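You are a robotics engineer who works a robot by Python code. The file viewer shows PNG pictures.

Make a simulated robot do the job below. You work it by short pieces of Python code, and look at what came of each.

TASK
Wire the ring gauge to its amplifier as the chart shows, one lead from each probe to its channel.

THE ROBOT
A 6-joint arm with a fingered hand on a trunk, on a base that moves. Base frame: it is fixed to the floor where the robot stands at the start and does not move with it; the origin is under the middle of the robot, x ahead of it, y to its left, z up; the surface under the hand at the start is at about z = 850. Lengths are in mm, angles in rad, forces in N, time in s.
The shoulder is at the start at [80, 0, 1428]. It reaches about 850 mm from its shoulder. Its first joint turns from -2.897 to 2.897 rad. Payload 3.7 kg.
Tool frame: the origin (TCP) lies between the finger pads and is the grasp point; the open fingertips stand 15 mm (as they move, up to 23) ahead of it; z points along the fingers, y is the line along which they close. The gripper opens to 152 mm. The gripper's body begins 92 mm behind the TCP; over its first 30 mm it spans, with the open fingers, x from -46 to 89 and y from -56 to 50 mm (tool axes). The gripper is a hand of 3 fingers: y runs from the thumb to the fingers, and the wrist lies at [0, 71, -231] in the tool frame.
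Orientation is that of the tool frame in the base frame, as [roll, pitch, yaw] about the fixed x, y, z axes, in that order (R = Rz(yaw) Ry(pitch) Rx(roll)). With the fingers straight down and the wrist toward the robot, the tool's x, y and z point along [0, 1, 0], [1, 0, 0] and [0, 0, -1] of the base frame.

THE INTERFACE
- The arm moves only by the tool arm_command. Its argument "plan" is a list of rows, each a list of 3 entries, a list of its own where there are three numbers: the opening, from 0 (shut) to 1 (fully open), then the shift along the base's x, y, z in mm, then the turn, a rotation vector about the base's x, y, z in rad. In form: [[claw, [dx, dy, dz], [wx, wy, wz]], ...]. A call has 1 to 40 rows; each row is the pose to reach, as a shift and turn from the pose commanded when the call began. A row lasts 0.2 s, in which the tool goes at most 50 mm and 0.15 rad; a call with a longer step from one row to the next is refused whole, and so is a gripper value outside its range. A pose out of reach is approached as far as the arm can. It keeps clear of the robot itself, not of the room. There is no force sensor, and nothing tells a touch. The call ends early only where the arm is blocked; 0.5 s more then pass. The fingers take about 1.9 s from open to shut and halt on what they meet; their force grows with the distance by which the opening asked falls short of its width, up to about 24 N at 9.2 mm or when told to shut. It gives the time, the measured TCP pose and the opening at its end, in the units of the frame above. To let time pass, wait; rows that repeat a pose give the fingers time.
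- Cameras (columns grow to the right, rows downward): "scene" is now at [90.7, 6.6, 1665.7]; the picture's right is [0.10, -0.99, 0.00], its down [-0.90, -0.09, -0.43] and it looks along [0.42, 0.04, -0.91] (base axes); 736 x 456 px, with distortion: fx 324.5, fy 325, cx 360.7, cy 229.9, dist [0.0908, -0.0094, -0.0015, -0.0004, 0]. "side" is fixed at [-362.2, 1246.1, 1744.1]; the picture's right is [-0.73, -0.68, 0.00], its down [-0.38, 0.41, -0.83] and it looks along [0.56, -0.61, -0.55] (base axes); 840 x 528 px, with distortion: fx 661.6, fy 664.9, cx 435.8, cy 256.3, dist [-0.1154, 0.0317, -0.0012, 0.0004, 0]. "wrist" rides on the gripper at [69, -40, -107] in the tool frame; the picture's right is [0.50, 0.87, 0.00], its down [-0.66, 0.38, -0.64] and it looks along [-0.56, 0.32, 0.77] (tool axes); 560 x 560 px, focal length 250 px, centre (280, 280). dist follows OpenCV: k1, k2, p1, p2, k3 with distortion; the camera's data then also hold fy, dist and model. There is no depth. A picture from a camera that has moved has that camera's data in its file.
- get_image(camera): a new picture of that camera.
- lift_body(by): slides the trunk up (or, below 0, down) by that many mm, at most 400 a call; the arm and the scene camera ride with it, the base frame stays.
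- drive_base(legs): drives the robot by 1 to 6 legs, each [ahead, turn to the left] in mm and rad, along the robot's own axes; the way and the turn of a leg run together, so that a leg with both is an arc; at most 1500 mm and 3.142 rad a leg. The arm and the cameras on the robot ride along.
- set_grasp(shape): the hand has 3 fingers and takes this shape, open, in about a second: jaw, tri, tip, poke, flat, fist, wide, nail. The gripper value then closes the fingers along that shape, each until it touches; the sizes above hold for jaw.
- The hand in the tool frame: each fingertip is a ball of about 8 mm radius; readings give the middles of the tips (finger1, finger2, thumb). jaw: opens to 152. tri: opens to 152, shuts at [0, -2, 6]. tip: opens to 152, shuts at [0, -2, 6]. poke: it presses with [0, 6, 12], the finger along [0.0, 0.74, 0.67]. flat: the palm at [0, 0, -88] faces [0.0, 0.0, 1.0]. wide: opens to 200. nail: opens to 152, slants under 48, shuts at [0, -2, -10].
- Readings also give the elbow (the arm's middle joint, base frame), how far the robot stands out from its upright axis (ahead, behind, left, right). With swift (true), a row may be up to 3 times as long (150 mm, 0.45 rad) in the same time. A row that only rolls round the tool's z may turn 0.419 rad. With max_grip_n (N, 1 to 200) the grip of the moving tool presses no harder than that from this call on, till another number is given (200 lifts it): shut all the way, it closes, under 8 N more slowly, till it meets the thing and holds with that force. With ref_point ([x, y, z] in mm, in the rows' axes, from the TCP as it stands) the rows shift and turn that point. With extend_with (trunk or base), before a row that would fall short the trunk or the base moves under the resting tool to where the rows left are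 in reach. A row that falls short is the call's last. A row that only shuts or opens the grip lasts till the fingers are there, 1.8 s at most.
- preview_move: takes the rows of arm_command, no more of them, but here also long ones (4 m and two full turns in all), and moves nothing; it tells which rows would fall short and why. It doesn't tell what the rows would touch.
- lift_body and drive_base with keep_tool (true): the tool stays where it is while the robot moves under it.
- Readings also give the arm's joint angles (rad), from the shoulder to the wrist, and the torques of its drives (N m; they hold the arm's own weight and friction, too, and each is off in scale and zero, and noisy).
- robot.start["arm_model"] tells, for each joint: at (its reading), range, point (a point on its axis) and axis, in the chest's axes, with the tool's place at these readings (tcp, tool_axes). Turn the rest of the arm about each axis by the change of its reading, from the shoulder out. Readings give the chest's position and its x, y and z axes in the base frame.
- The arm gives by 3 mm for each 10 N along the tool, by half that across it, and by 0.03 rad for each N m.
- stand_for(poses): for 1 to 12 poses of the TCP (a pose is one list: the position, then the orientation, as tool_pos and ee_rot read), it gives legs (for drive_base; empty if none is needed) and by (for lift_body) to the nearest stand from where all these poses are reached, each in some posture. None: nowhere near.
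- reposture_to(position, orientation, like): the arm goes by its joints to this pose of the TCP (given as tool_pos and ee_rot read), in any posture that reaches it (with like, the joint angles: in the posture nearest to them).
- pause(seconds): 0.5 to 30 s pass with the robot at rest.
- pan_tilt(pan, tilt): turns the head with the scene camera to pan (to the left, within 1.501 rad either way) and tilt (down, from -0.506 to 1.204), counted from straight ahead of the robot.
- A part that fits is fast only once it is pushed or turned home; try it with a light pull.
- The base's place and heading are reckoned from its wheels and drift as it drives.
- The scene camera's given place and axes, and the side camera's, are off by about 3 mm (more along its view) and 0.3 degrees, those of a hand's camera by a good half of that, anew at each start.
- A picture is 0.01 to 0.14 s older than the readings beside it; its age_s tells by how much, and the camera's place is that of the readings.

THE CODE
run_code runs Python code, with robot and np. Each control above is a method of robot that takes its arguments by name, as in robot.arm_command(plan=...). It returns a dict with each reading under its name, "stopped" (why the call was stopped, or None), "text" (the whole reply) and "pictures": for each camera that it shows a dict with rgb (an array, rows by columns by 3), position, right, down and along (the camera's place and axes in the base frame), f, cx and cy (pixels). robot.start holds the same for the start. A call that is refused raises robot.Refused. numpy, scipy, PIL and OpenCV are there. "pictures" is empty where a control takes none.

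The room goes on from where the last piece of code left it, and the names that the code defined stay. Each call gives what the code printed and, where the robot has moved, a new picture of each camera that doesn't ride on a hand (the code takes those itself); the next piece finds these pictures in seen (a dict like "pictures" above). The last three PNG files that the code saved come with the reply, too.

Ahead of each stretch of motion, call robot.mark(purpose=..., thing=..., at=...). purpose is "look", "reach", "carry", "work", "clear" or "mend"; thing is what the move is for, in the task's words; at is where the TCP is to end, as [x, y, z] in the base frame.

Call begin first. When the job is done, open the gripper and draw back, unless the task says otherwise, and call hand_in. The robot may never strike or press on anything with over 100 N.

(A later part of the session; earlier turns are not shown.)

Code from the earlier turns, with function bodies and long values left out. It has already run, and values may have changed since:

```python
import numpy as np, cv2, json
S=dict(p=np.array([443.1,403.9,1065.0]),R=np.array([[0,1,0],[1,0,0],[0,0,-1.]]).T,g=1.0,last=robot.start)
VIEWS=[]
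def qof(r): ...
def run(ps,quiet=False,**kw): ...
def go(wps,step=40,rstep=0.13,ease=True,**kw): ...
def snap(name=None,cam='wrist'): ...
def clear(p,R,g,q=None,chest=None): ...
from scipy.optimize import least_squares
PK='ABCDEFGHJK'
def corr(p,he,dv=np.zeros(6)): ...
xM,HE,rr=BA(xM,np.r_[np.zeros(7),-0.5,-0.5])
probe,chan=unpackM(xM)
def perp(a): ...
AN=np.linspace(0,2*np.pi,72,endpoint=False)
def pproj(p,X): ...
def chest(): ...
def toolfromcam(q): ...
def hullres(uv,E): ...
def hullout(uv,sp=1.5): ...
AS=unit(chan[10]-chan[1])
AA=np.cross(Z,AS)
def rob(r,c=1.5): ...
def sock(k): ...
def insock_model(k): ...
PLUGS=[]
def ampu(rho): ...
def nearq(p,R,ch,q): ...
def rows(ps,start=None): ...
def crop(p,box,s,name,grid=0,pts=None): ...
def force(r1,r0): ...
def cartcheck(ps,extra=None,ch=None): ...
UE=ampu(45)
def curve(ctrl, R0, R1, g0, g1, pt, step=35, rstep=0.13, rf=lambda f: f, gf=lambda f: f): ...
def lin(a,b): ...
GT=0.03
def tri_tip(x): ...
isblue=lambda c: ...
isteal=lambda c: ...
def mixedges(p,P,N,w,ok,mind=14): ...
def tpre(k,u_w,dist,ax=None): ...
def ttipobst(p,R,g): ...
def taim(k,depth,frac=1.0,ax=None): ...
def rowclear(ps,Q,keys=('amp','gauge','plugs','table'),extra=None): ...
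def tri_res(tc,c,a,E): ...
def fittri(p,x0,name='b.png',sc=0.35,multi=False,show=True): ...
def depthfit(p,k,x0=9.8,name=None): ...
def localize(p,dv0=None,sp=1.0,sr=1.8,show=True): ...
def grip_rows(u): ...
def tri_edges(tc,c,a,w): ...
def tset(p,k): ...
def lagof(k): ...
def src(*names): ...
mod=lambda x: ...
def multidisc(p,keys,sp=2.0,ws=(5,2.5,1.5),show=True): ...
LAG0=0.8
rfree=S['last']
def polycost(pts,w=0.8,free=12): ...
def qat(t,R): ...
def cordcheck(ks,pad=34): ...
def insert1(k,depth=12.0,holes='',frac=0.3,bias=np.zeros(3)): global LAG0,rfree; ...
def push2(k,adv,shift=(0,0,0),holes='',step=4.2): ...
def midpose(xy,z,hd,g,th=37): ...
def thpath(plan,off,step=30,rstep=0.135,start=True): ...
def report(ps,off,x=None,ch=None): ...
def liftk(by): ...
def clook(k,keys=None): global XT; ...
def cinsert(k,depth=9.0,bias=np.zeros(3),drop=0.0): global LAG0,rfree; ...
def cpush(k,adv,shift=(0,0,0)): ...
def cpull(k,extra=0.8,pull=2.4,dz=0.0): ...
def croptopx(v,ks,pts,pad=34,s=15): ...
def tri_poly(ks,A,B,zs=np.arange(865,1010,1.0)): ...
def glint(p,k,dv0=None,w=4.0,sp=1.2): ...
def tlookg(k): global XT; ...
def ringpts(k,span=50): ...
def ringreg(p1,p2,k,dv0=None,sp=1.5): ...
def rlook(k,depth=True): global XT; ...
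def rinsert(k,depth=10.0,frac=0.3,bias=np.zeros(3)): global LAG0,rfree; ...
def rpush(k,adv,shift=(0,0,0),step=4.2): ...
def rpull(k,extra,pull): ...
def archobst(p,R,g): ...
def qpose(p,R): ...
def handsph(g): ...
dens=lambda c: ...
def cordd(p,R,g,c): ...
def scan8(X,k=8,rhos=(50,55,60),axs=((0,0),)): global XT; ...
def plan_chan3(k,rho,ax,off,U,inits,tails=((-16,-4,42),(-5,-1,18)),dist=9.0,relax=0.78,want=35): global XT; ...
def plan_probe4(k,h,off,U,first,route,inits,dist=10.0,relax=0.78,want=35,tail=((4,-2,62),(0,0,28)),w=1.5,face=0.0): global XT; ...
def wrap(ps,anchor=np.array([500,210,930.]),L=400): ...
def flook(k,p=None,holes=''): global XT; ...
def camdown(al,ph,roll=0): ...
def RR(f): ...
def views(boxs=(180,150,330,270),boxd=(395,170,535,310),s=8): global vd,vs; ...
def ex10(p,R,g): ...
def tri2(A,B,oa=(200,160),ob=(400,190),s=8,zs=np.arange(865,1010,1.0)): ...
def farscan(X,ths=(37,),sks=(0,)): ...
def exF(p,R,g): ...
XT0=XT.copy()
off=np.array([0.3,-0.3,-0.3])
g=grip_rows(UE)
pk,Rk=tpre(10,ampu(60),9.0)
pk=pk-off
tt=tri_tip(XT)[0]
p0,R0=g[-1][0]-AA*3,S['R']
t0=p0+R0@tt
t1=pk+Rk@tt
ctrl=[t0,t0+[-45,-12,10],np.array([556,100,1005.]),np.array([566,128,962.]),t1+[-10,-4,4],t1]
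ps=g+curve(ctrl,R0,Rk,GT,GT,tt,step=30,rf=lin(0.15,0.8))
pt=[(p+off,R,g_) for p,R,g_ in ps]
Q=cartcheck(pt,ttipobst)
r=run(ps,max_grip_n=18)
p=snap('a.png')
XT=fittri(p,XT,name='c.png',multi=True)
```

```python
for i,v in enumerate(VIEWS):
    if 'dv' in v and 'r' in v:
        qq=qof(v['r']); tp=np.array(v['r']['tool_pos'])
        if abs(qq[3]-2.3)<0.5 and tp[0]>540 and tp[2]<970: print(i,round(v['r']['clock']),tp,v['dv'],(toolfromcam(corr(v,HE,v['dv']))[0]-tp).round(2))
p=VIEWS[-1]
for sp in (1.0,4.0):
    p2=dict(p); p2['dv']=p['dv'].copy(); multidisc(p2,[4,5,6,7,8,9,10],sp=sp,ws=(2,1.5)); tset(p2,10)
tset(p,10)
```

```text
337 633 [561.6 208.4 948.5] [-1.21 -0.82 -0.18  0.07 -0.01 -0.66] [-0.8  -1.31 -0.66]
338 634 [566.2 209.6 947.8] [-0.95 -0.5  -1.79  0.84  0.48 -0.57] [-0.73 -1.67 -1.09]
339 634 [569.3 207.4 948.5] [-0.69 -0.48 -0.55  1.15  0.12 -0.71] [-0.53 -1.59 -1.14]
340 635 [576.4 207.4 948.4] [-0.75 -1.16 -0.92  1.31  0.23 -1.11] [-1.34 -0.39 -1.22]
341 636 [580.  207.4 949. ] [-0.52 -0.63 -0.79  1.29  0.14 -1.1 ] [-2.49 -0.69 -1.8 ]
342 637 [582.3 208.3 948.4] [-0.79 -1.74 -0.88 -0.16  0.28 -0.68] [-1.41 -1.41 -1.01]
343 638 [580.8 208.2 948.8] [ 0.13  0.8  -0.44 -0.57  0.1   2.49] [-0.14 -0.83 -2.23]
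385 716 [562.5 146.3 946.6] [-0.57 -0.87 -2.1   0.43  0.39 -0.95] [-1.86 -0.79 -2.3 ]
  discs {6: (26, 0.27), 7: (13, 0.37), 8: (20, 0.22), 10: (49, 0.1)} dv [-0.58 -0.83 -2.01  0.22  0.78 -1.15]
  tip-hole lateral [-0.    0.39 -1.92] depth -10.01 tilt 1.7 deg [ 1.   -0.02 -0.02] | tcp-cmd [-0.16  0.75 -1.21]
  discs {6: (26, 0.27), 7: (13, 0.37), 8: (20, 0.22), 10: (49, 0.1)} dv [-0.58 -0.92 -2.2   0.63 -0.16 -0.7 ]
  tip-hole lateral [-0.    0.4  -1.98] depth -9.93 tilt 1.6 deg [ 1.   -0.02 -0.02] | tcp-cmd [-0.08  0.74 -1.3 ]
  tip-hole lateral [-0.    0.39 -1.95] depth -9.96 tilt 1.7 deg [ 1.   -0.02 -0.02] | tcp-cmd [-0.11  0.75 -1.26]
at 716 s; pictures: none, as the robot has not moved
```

```python
pa,Ra=taim(10,-3,0.7); r=go([(pa,Ra,GT)],step=8,ease=False)
d,aw=clook(10,keys=[5,6,7,8,9,10])
```

```text
t 717.0 tcp [568.5 146.6 946.6] err [ 0.8   2.69 -0.56] rot mrad [ 0.81  7.71 -2.36] gap 14.5 q [-0.13  0.15  0.79  2.36 -1.09 -0.45] chest 1450.6 stopped None
  loc: none
  tripod centre [-0.86  0.42] (tips [-0.65  1.06] ) from rear 11.1 tilt to f1 14.1 side -0.7 tip [ 4.12  3.65 28.51] [32, 26, 13] mad 0.13 score 64 rim res 0.07
  discs {5: (6, 0.34), 6: (20, 0.26), 7: (14, 0.28), 8: (20, 0.17), 10: (33, 0.1)} dv [ 0.14 -0.65 -0.69  0.27 -0.18 -0.78]
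  tip-hole lateral [-0.    0.3  -0.34] depth -2.64 tilt 0.2 deg [ 1. -0.  0.] | tcp-cmd [ 0.14  0.97 -1.64]
at 717 s; pictures: scene, side, b.png
```

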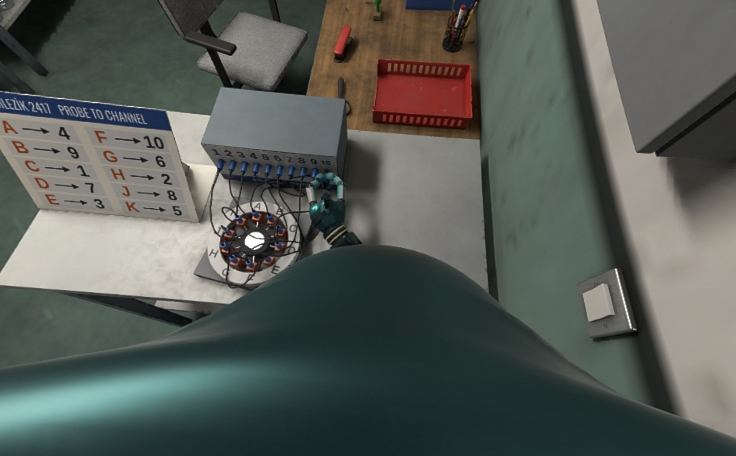

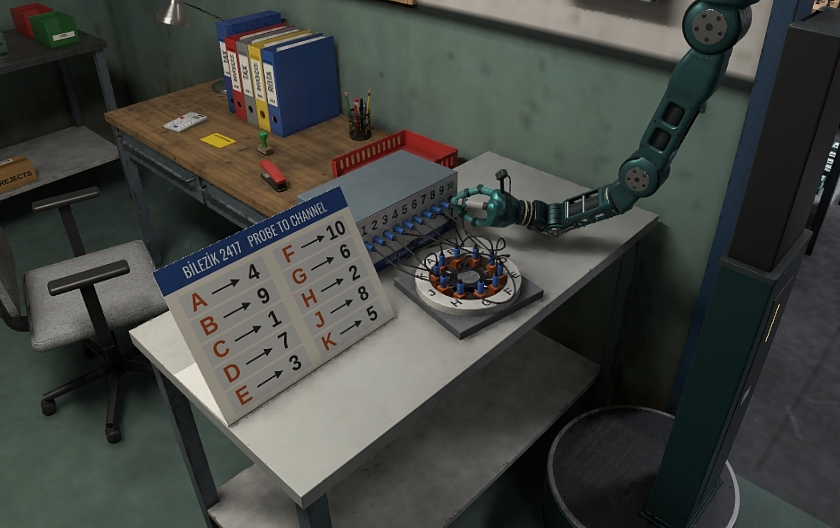

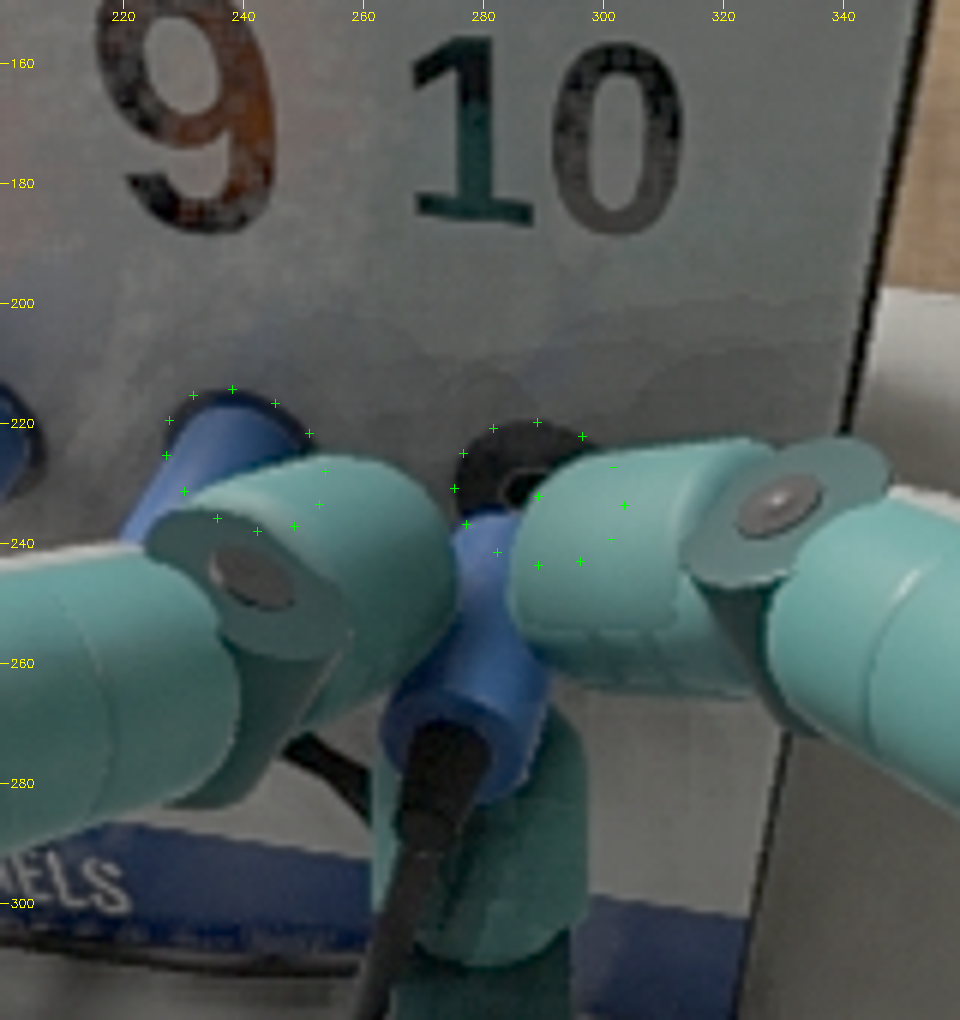

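```python
P10REF=VIEWS[-1]
d,aw=cinsert(10,8,drop=0.3)
```

```text
t 718.1 tcp [575.8 143.9 947. ] err [-2.54  0.29 -0.19] rot mrad [0.48 5.89 3.21] gap 14.8 q [-0.12  0.19  0.73  2.36 -1.12 -0.46] chest 1450.8 stopped None
  force [ 4.58  0.29 -0.57] lag 3.3
  loc: none
  tripod centre [-2.05  0.8 ] (tips [-1.92  1.85] ) from rear 10.1 tilt to f1 14.2 side 1.2 tip [ 3.58  3.42 29.39] [36, 33, 14] mad 0.17 score 72 rim res 0.14
  discs {7: (13, 0.34), 8: (19, 0.22), 9: (8, 0.16), 10: (16, 0.37)} dv [-0.45 -0.3  -0.7   2.13  0.01 -1.61]
  tip-hole lateral [-0.    0.18 -0.67] depth 5.53 tilt 2.2 deg [1.   0.02 0.03] | tcp-cmd [-3.04  0.34 -1.66]
  socket 10 depth 4.31 tilt [-1.4  1.2] off [ 0.03 -0.02] [35, 30, 13] mad 0.13
at 718 s; pictures: scene, side, b.png
```

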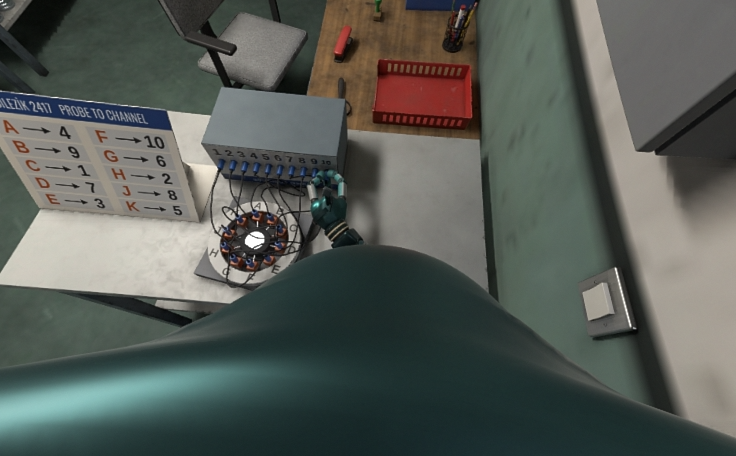

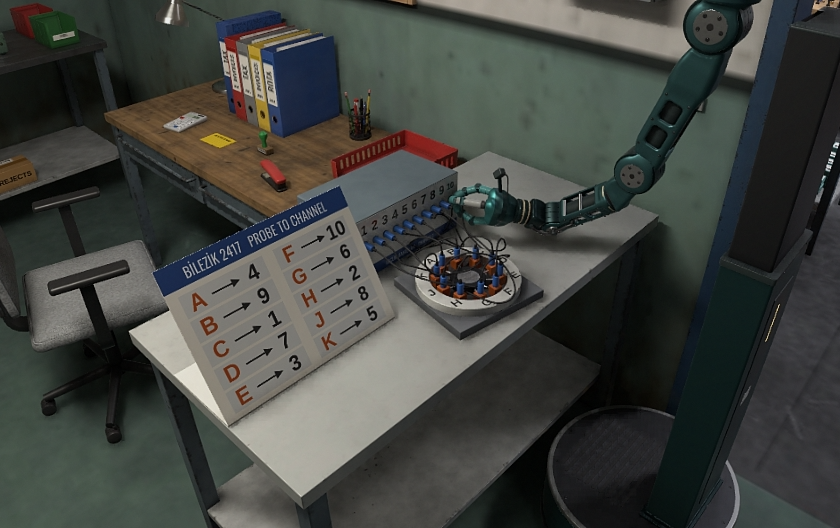

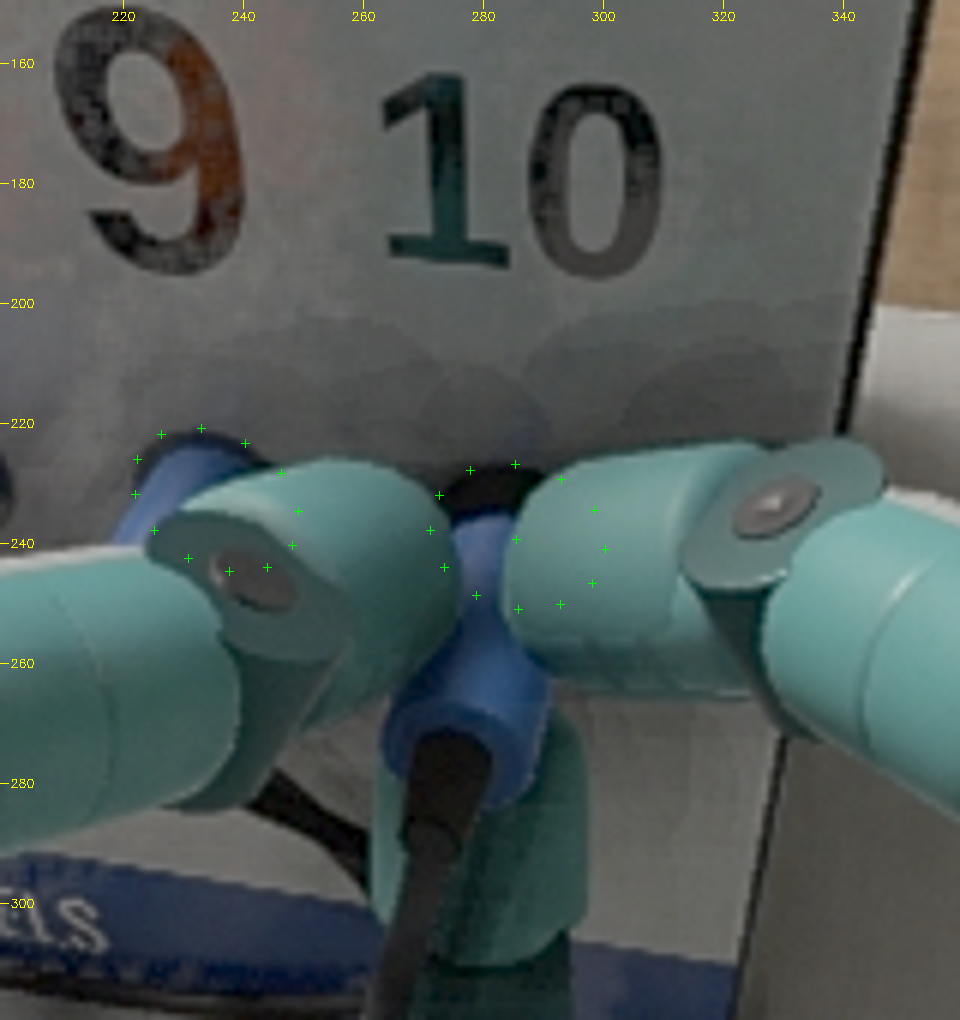

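```python
d,aw=cpush(10,7.5,shift=(0,0.15,0.25))
```

```text
t 719.2 tcp [583.4 145.8 946.4] err [-2.44  2.03 -1.04] rot mrad [0.48 5.89 3.21] gap 14.6 q [-0.11  0.21  0.69  2.36 -1.13 -0.47] chest 1450.7 stopped None
  force [ 7.07  1.35 -0.45] lag 3.2
  loc: none
  tripod centre [-1.89  1.1 ] (tips [-1.92  1.85] ) from rear 10.4 tilt to f1 15.5 side 0.4 tip [ 3.96  4.29 29.03] [28, 35, 12] mad 0.15 score 64 rim res 0.14
  discs {7: (15, 0.34), 8: (22, 0.24), 9: (8, 0.25)} dv [-0.24 -0.91 -0.65  0.82  0.14 -0.66]
  tip-hole lateral [ 0.   -0.71 -0.38] depth 10.94 tilt 1.7 deg [ 1.   -0.01  0.03] | tcp-cmd [-4.97  0.3  -1.46]
  socket 10 depth 9.84 tilt [-1.24  0.78] off [ 0.06 -0.02] [28, 34, 11] mad 0.12
at 719 s; pictures: scene, side, b.png
```

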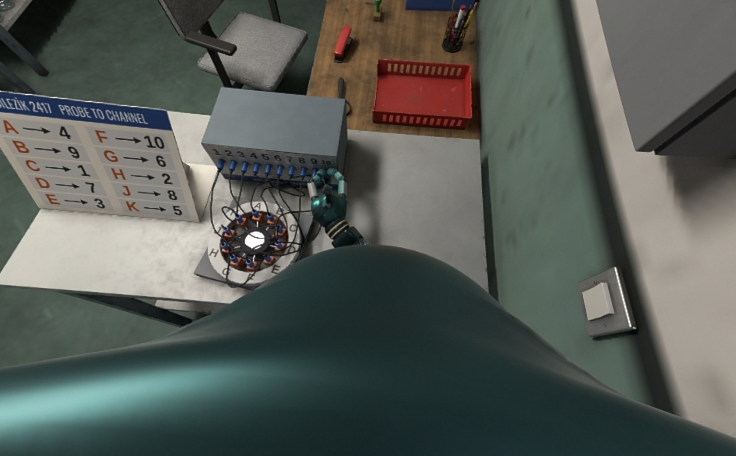

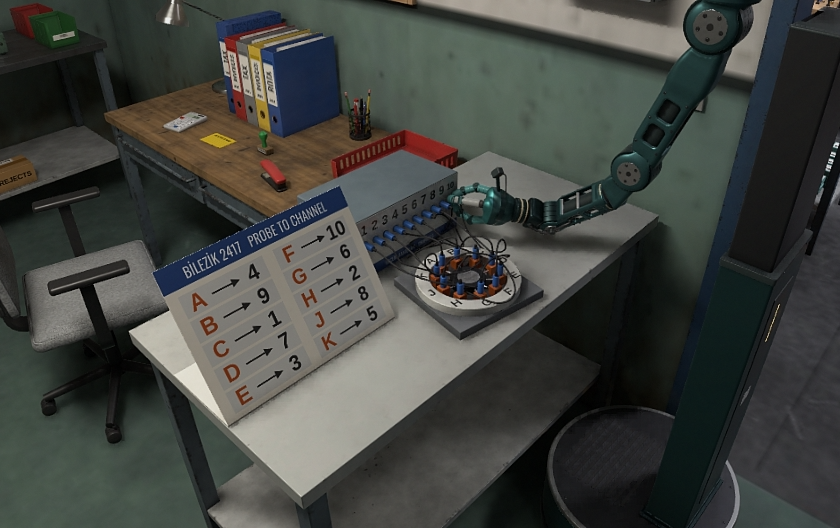

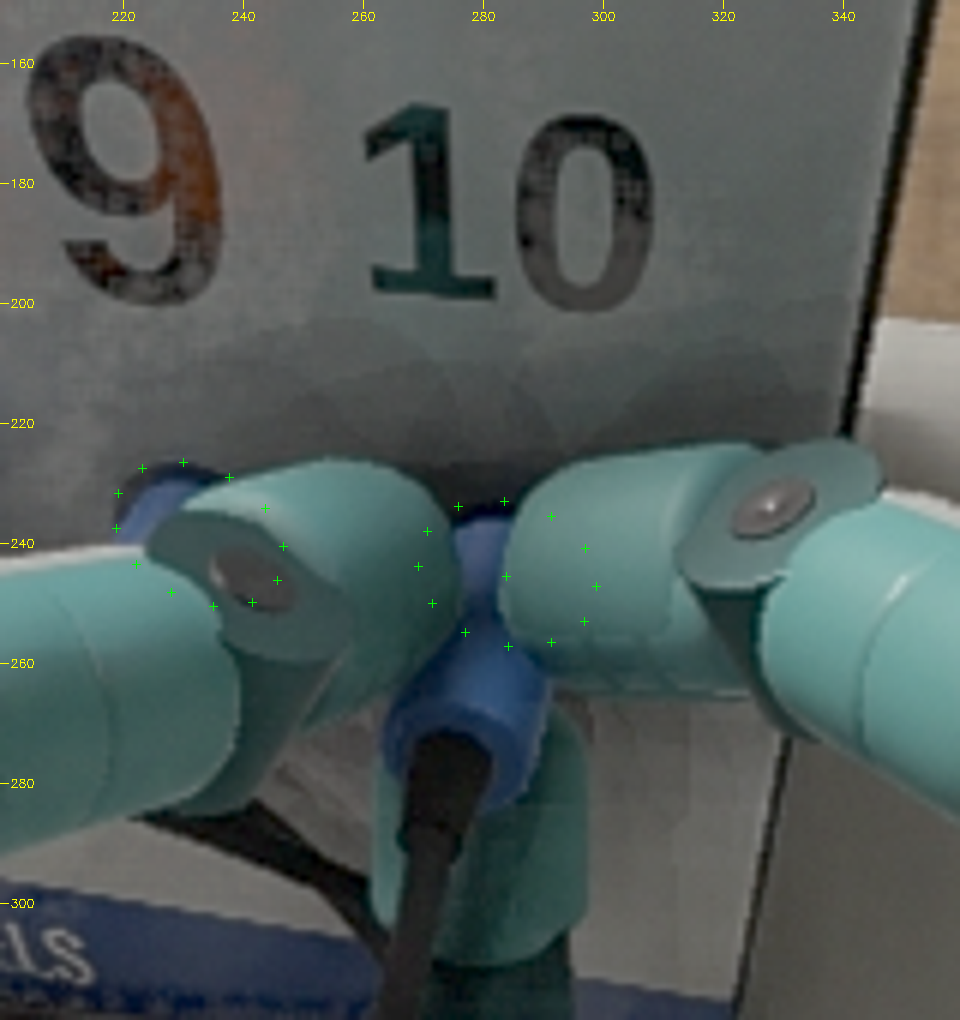

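```python
dep=cpull(10,1.4,2.6)
```

```text
t 720.2 tcp [581.8 145.  947.7] err [1.8  1.24 0.26] rot mrad [1.   7.24 1.5 ] gap 14.0 q [-0.12  0.2   0.72  2.36 -1.12 -0.46] chest 1450.2 stopped None
  force [ 0.43  0.22 -0.42] lag -1.0
  loc: none
  tripod centre [-1.14  0.59] (tips [-1.17  0.55] ) from rear 10.8 tilt to f1 14.4 side 0.5 tip [ 4.24  3.46 28.75] [30, 39, 12] mad 0.18 score 69 rim res 0.13
  discs {7: (14, 0.25), 8: (21, 0.25), 9: (6, 0.36)} dv [-0.98 -0.36 -1.33  0.35  0.41 -0.26]
  tip-hole lateral [ 0.   -0.34  0.14] depth 10.09 tilt 1.3 deg [1.   0.01 0.02] | tcp-cmd [ 0.34  0.24 -1.64]
  socket 10 depth 9.85 tilt [-1.21  0.87] off [ 0.06 -0.02] [28, 38, 11] mad 0.19
at 720 s; pictures: scene, side, b.png
```

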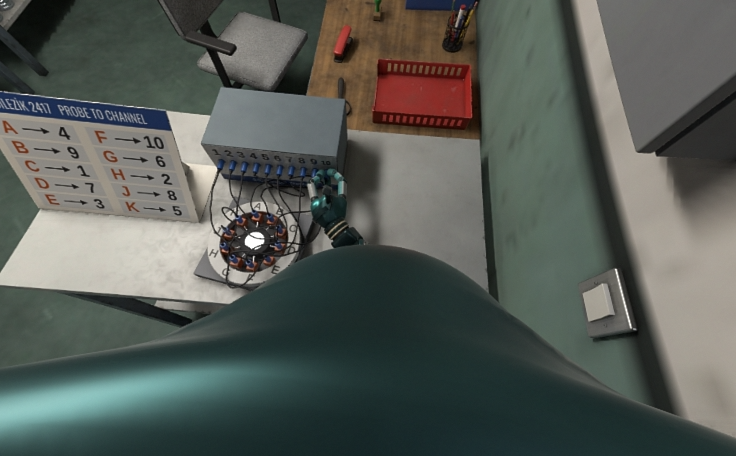

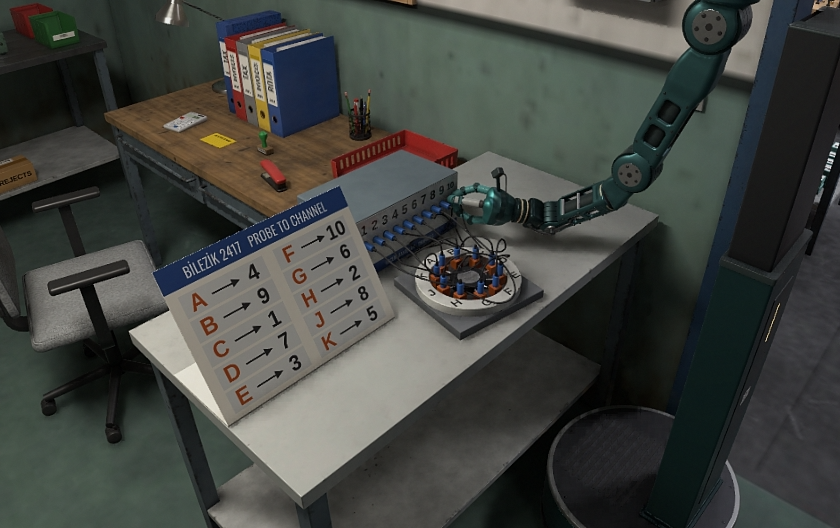

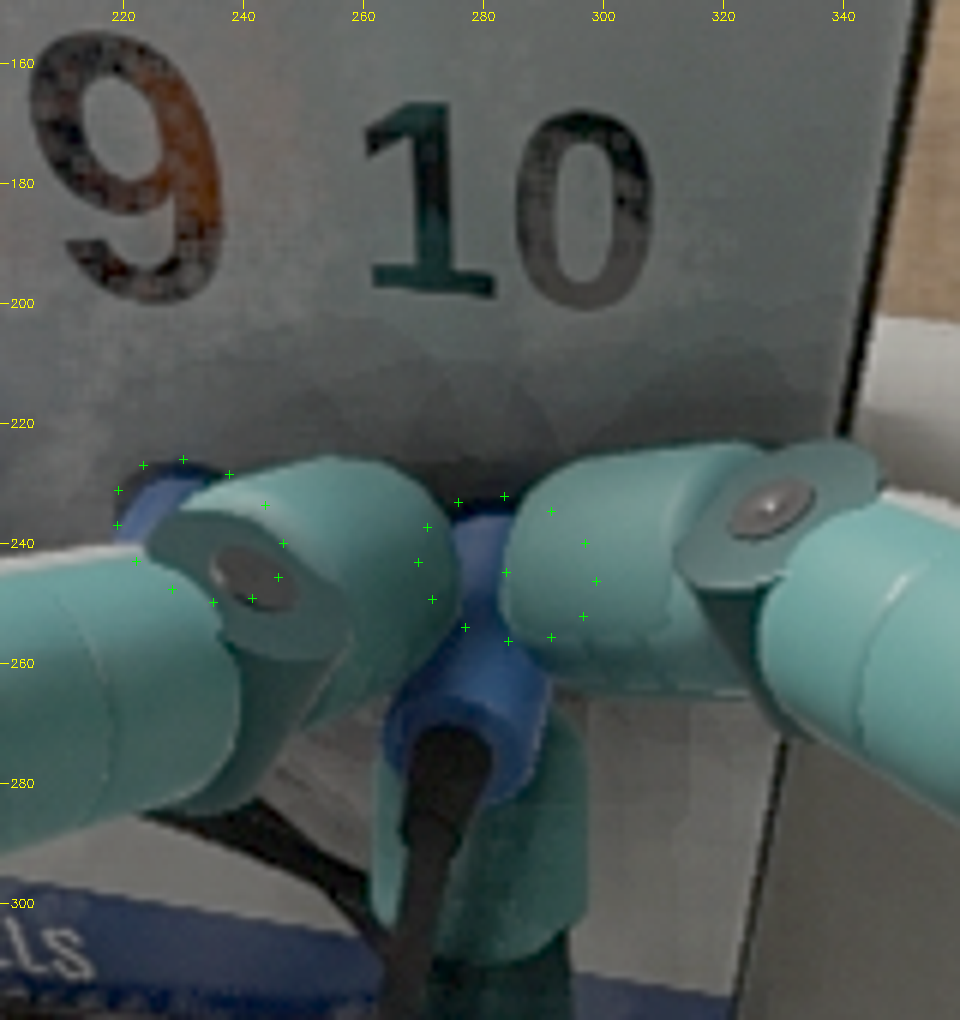

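```python
r=run([(S['p']-AA*2.0,S['R'],GT)]); print('  force',force(r,rfree),'lag %.1f'%(lagof(10)-LAG0)); clook(10,keys=[6,7,8,9,10]); depthfit(VIEWS[-1],10,x0=9.4)
```

```text
t 720.9 tcp [579.9 144.2 948.2] err [1.9  0.44 0.76] rot mrad [1.   7.24 1.5 ] gap 12.3 q [-0.12  0.2   0.73  2.36 -1.12 -0.46] chest 1450.7 stopped None
  force [-1.41  0.47 -0.18] lag -1.1
  loc: none
  tripod centre [-0.98  0.54] (tips [-0.83  0.74] ) from rear 10.0 tilt to f1 14.6 side 0.4 tip [ 4.66  3.58 29.48] [30, 31, 14] mad 0.20 score 63 rim res -0.03
  discs {6: (25, 0.22), 7: (13, 0.21), 8: (17, 0.19)} dv [ 0.73 -0.75 -1.04 -0.77 -0.11  0.61]
  tip-hole lateral [-0.    0.08  0.2 ] depth 10.70 tilt 1.4 deg [1.   0.   0.02] | tcp-cmd [ 2.13  0.81 -1.82]
  socket 10 depth 10.51 tilt [-0.14  1.02] off [-0.01  0.  ] [29, 30, 12] mad 0.20
at 721 s; pictures: scene, side, b.png
```

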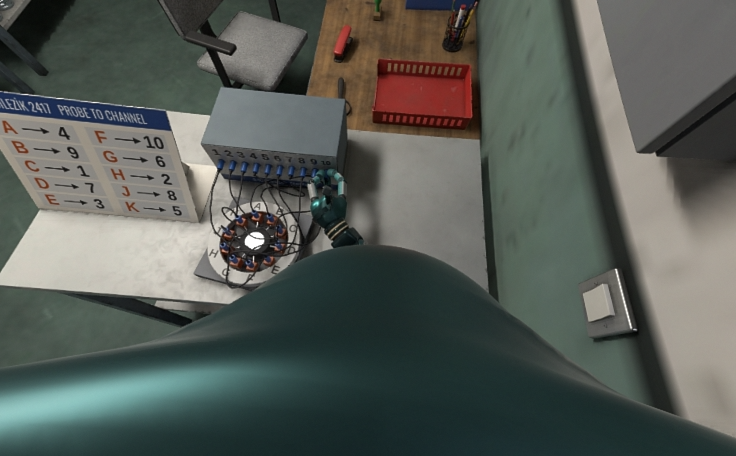

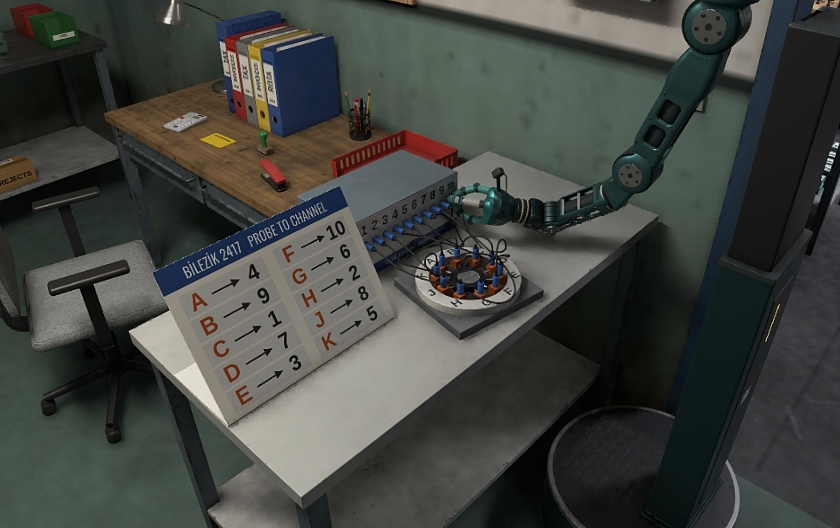

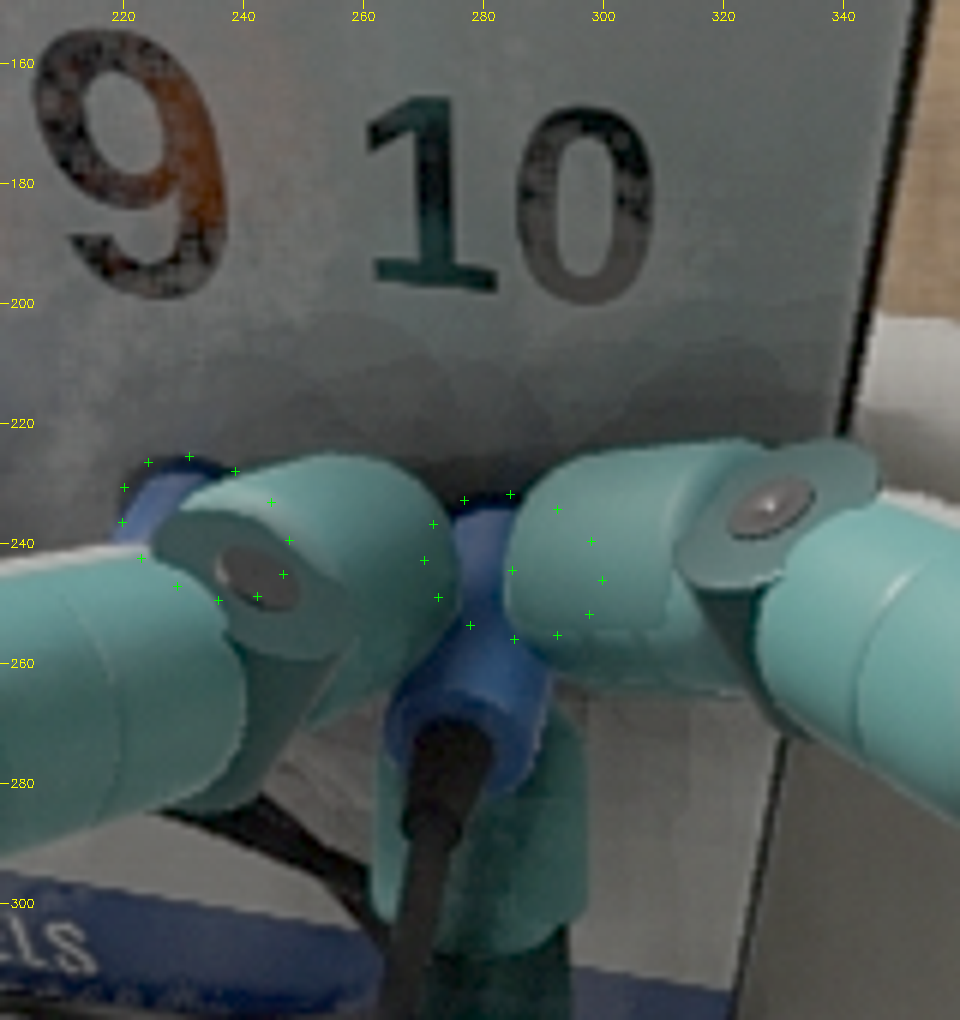

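```python
if 10 not in PLUGS: PLUGS.append(10) if isinstance(PLUGS,list) else PLUGS.add(10)
p0,R0=S['p'].copy(),S['R'].copy()
ps=[(p0+[1.0,-0.4,0.3],R0,0.10),(p0+[-4,-1.0,0.6],R0,0.135),(p0+[-17,-2,1.5],R0,0.16),(p0+[-33,-9,6],R0,0.2),(p0+[-42,-26,16],R0,0.27)]
keep=list(PLUGS); 
for p_,R_,g_ in ps:
    PLUGS.remove(10); a=clear(p_+[0.3,0.5,-1.6],R_,g_)['plugs']; PLUGS.append(10) if isinstance(PLUGS,list) else PLUGS.add(10)
    print(round(a,1),{k:round(float(v),1) for k,v in clear(p_+[0.3,0.5,-1.6],R_,g_,nearq(p_,R_,chest(),qof(S['last'])),chest()).items() if v<50})
robot.mark(purpose='clear',thing='plug in channel 10',at=ps[-1][0].tolist())
r=run(ps,max_grip_n=8)
p=snap('a.png'); localize(p); multidisc(p,[4,5,6,7,8,9,10],sp=1.3,ws=(4,2,1.5))
for k in (10,9,8,7,6,5,4):
    try: depthfit(p,k,x0=9.4)
    except Exception as e: print(k,e)
q=corr(p,HE,p['dv']); q2=dict(q); q2['rgb']=np.clip((p['rgb'].astype(float)/255)**0.7*255,0,255).astype(np.uint8)
crop(q2,(10,140,290,280),4,'b.png',20)
```

```text
2.9 {'table': 39.5, 'amp': 0.4, 'plugs': -0.5}
2.4 {'table': 38.9, 'amp': 4.8, 'plugs': 1.8}
6.3 {'table': 39.1, 'amp': 17.3, 'gauge': 47.4, 'plugs': 6.0}
20.1 {'table': 42.6, 'amp': 32.7, 'plugs': 14.3}
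40.2 {'amp': 45.8, 'plugs': 27.5}
t 722.5 tcp [537.3 119.4 961.3] err [ 1.3   1.64 -2.14] rot mrad [0.38 8.67 1.93] gap 40.1 q [-0.03 -0.01  1.07  2.23 -1.08 -0.29] chest 1450.7 stopped None
  loc: none
  discs {7: (11, 0.16), 8: (6, 0.44), 10: (7, 0.05)} dv [ 0.83 -0.5  -1.44 -0.17  0.2  -0.44]
  socket 10 depth 9.75 tilt [-0.64 -0.21] off [-0.22  0.1 ] [59, 24, 18] mad 0.18
  socket 9 depth 13.78 tilt [-1.    0.68] off [-0.01  0.01] [3, 7, 0] mad 0.39
  socket 8 depth 9.51 tilt [-0.46  0.09] off [-0.2   0.19] [65, 14, 12] mad 0.21
  socket 7 depth 9.39 tilt [ 0.26 -0.76] off [-0.08  0.11] [54, 22, 17] mad 0.16
  socket 6 depth 8.80 tilt [0.19 2.34] off [-0.04  0.03] [77, 14, 12] mad 0.18
  socket 5 depth 8.88 tilt [0.26 2.19] off [-0.02 -0.  ] [70, 15, 13] mad 0.21
  socket 4 depth 8.87 tilt [ 0.33 -0.1 ] off [-0.05  0.1 ] [50, 15, 14] mad 0.16
at 723 s; pictures: scene, side, a.png, b.png
```

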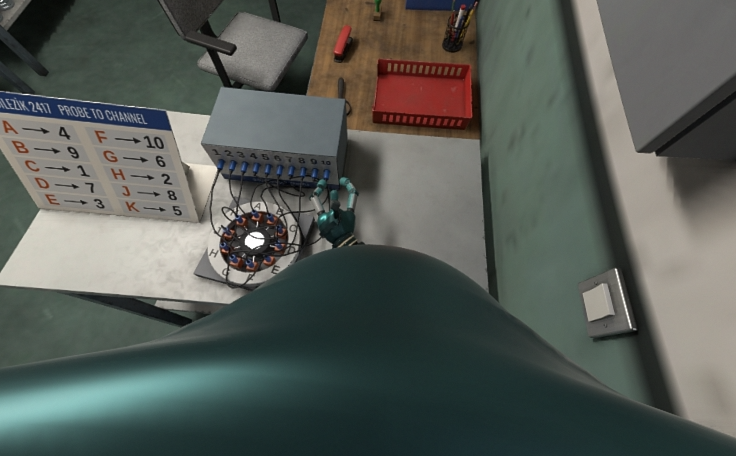

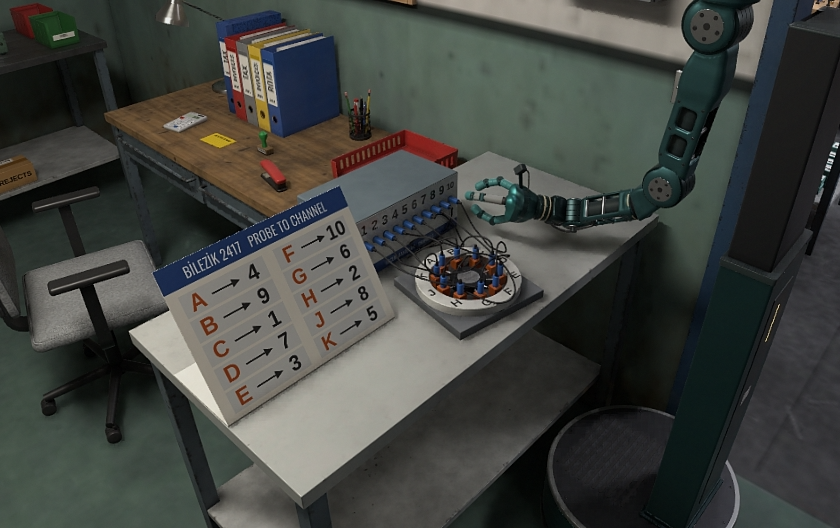

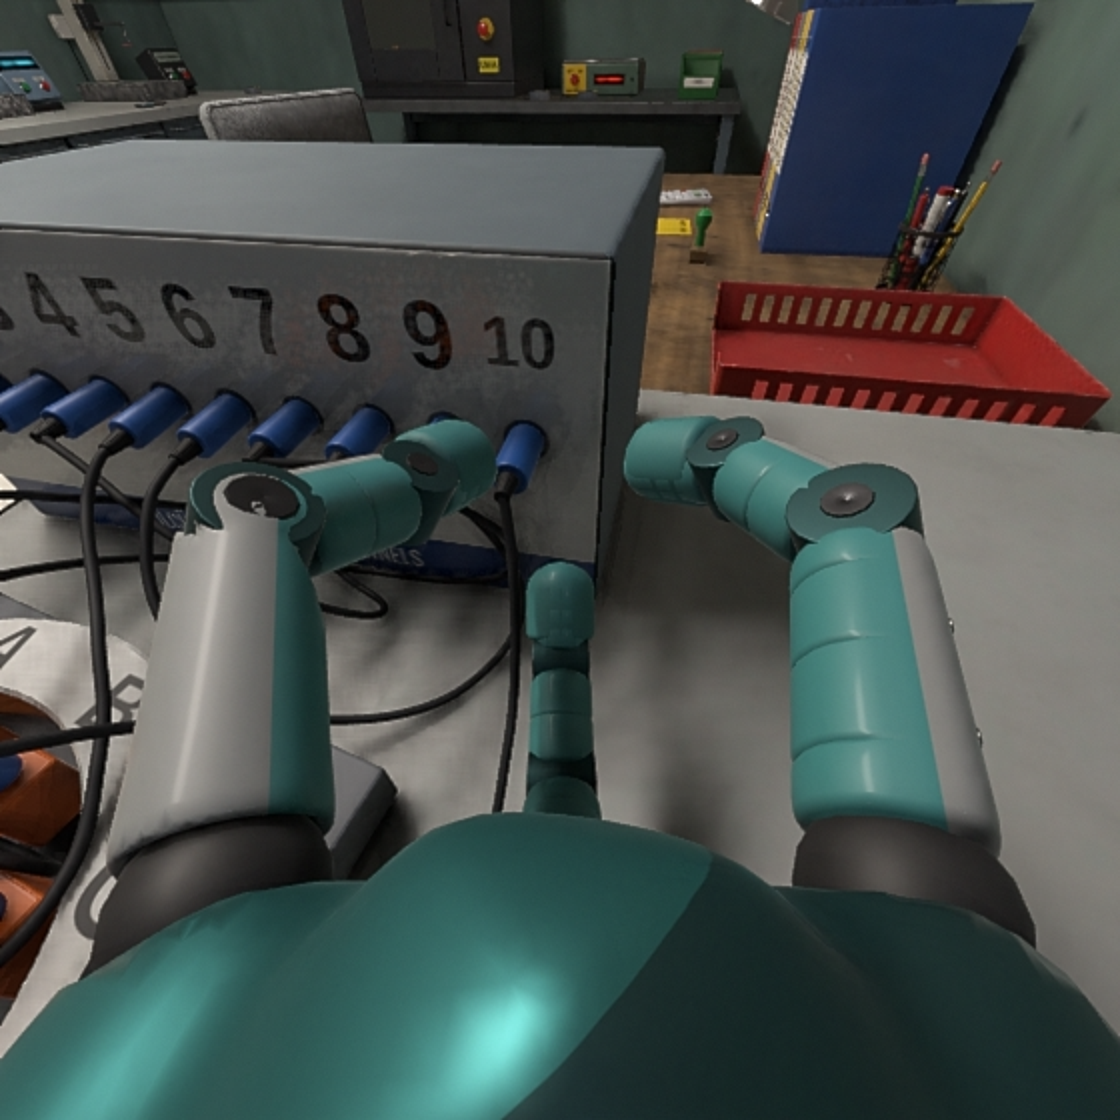

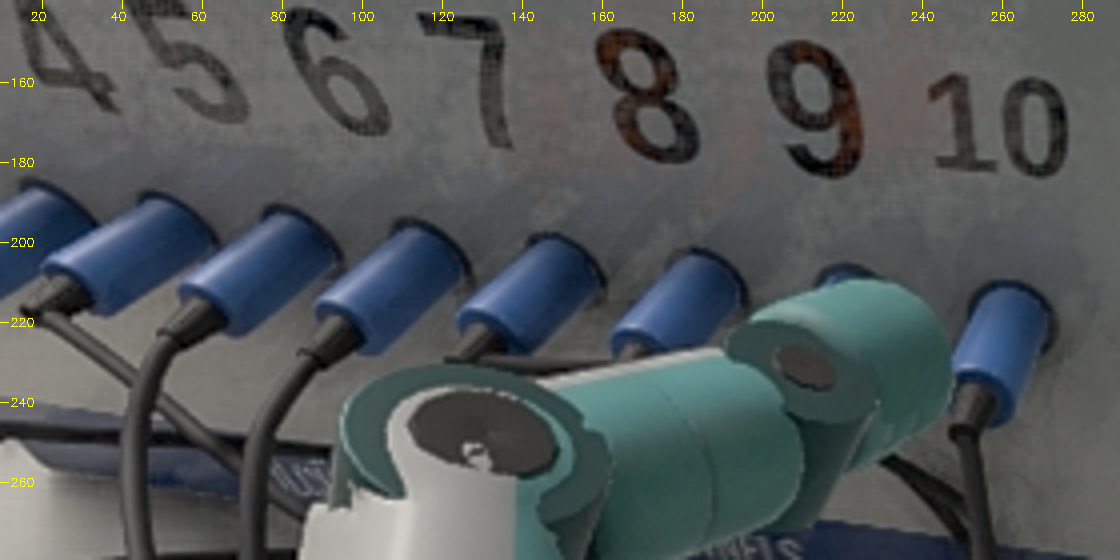

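```python
for i in range(338,len(VIEWS)):
    v=VIEWS[i]; q=corr(v,HE,v.get('dv',np.zeros(6))); ks=[]
    for k in list(range(1,11))+list(PK):
        c,ax=sock(k); P=c-ax*13; d=(P-q['position'])@q['along']
        if d>20:
            u=pproj(q,P)[0]
            if 15<u[0]<545 and 15<u[1]<545:
                px=v['rgb'][int(u[1]),int(u[0])].astype(float)
                if px[2]>1.3*px[0] and px[2]>1.1*px[1] and d<260: ks.append(k)
    print(i,round(v['r']['clock']),q['position'].round(),'dv' in v,ks)
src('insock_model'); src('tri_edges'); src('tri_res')
```

```text
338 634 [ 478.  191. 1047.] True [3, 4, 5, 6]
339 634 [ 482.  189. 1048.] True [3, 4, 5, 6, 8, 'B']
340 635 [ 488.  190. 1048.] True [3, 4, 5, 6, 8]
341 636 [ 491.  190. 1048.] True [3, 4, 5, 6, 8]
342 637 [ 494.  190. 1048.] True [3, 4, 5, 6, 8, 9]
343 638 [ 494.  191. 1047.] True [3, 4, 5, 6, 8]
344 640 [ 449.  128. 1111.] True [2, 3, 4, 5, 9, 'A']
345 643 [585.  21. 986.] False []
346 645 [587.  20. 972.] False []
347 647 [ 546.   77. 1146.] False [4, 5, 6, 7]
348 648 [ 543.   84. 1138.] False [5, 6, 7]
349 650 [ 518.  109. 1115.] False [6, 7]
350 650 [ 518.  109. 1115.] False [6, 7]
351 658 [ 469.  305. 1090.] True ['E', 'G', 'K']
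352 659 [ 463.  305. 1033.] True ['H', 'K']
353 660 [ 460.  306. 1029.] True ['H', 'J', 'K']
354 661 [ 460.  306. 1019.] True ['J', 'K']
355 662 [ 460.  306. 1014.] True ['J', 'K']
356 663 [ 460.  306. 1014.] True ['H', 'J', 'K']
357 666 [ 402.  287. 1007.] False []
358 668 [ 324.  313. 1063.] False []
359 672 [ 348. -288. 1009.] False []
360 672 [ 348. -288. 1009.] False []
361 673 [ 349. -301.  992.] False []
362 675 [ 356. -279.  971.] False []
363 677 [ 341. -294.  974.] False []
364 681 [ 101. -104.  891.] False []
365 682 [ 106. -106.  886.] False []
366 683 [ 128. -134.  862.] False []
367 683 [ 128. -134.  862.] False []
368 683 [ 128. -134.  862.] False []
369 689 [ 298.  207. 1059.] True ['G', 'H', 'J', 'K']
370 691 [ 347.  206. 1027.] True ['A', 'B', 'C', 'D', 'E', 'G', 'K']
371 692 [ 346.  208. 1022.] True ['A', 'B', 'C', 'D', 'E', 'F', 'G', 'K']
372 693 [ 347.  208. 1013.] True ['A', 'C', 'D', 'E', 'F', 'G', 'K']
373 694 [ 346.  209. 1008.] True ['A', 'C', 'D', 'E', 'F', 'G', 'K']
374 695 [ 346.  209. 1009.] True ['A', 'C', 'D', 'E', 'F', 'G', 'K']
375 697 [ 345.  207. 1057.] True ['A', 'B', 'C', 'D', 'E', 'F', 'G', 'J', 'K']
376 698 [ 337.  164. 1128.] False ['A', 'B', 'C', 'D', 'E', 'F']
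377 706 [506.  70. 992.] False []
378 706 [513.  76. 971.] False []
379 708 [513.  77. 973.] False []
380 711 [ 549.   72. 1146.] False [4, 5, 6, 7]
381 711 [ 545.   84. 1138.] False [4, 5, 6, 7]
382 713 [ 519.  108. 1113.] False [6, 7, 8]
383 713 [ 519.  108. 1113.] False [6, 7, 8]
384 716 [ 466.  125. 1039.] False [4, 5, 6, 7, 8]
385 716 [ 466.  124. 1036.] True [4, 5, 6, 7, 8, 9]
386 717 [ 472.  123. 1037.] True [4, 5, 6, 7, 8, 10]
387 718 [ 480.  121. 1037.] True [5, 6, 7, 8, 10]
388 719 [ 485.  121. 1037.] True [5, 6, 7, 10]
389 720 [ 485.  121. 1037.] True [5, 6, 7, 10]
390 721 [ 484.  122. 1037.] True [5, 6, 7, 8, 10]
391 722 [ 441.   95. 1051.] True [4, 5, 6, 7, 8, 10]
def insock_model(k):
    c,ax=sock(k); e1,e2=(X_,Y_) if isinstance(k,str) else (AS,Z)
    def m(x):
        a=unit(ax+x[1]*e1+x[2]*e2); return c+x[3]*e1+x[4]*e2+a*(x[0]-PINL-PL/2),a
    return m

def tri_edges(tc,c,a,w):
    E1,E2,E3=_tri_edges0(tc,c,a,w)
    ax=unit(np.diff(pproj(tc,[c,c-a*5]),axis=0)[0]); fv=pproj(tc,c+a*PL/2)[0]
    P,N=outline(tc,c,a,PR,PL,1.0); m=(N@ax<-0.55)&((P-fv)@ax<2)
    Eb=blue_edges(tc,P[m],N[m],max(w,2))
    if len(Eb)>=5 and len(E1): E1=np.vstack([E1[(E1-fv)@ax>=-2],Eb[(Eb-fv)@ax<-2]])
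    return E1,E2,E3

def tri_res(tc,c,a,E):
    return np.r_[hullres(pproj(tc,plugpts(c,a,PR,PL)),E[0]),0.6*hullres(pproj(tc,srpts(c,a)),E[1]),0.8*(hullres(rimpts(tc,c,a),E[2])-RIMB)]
at 723 s; pictures: none, as the robot has not moved
```

```python
def bundle(idx,keys,discs=True,iters=3,x0=9.6,tiltsd=0.06):
    Vs=[VIEWS[i] for i in idx]; DV=np.array([v.get('dv',np.zeros(6)) for v in Vs],float); DV0=DV.copy(); XK=np.array([[x0,0,0,0,0.]]*len(keys)); ms=[insock_model(k) for k in keys]
    rings={}
    for k in keys:
        c,ax=sock(k); e1,e2=perp(ax); rings[k]=c+9.0*(np.cos(AN)[:,None]*e1+np.sin(AN)[:,None]*e2)
    for it in range(iters):
        w=(2.5,1.6,1.2)[min(it,2)]; obs=[]; dobs=[]
        for i,v in enumerate(Vs):
            q=corr(v,HE,DV[i])
            for j,k in enumerate(keys):
                c,a=ms[j](XK[j]); 
                if (c-q['position'])@q['along']<30: continue
                u=pproj(q,[c+a*14,c-a*22])
                if u.min()<16 or u.max()>544: continue
                try: E=tri_edges(q,c,a,w)
                except Exception: continue
                if len(E[0])>=20: obs.append((i,j,E))
                if discs:
                    P,N=hullout(pproj(q,rings[k]),1.0)
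                    Ed=mixedges(v,P,N,w,lambda P,ci,co:co.mean()>1.25*ci.mean() and not isblue(co) and not isteal(co) and not isteal(ci) and not isblue(ci))
                    if len(Ed)>=6: dobs.append((i,k,Ed))
        n=len(Vs)*6
        def res(z):
            D=z[:n].reshape(-1,6); K=z[n:].reshape(-1,5); qs=[corr(v,HE,d) for v,d in zip(Vs,D)]
            o=[rob(tri_res(qs[i],*ms[j](K[j]),E)/0.8,1.0) for i,j,E in obs]+[rob(hullres(pproj(qs[i],rings[k]),E)/0.6,1.2) for i,k,E in dobs]
            Dp=D if discs else D-DV0
            return np.concatenate(o+[(Dp[:,:3]/(1.5 if discs else 0.35)).ravel(),(Dp[:,3:]/1.8).ravel(),(K[:,1:3]/tiltsd).ravel(),(K[:,3:]/0.2).ravel(),(K[:,0]-x0)/10])
        r=least_squares(res,np.r_[DV.ravel(),XK.ravel()],x_scale='jac',max_nfev=8); DV=r.x[:n].reshape(-1,6); XK=r.x[n:].reshape(-1,5)
    sd=np.sqrt(np.diag(np.linalg.pinv(r.jac.T@r.jac)))[n:].reshape(-1,5)
    for j,k in enumerate(keys): print(k,'depth %.2f ±%.2f'%(XK[j,0],sd[j,0]),'tilt',np.degrees(XK[j,1:3]).round(1),'off',XK[j,3:].round(2),'views',[idx[i] for i,jj,_ in obs if jj==j],'discs',sum(1 for _,kk,_ in dobs if kk==k))
    return DV,XK
import time; t=time.time()
DVb,XKb=bundle([339,343,344,380,382,385,391],[2,3,4,5,6,7,8,9]); print(time.time()-t)
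```

```text
2 depth 9.06 ±0.38 tilt [-0.3  0. ] off [-0.02  0.  ] views [344] discs 1
3 depth 8.57 ±0.22 tilt [0.2 2.8] off [-0.06  0.08] views [339, 344] discs 2
4 depth 8.97 ±0.17 tilt [0.3 0.7] off [-0.2   0.24] views [339, 343, 344, 391] discs 3
5 depth 8.91 ±0.13 tilt [0.9 3.3] off [-0.24  0.06] views [339, 343, 344, 380, 385, 391] discs 3
6 depth 8.68 ±0.13 tilt [0.4 3.3] off [-0.16  0.09] views [339, 343, 344, 380, 385, 391] discs 4
7 depth 9.35 ±0.13 tilt [-0.2 -0.2] off [-0.12  0.22] views [339, 343, 380, 382, 385, 391] discs 6
8 depth 9.55 ±0.16 tilt [-0.9 -0.1] off [-0.19  0.17] views [343, 382, 385, 391] discs 5
9 depth 9.48 ±0.25 tilt [0.6 2. ] off [-0.21  0.12] views [343, 344, 385] discs 1
81.78577589988708
at 723 s; pictures: none, as the robot has not moved
```

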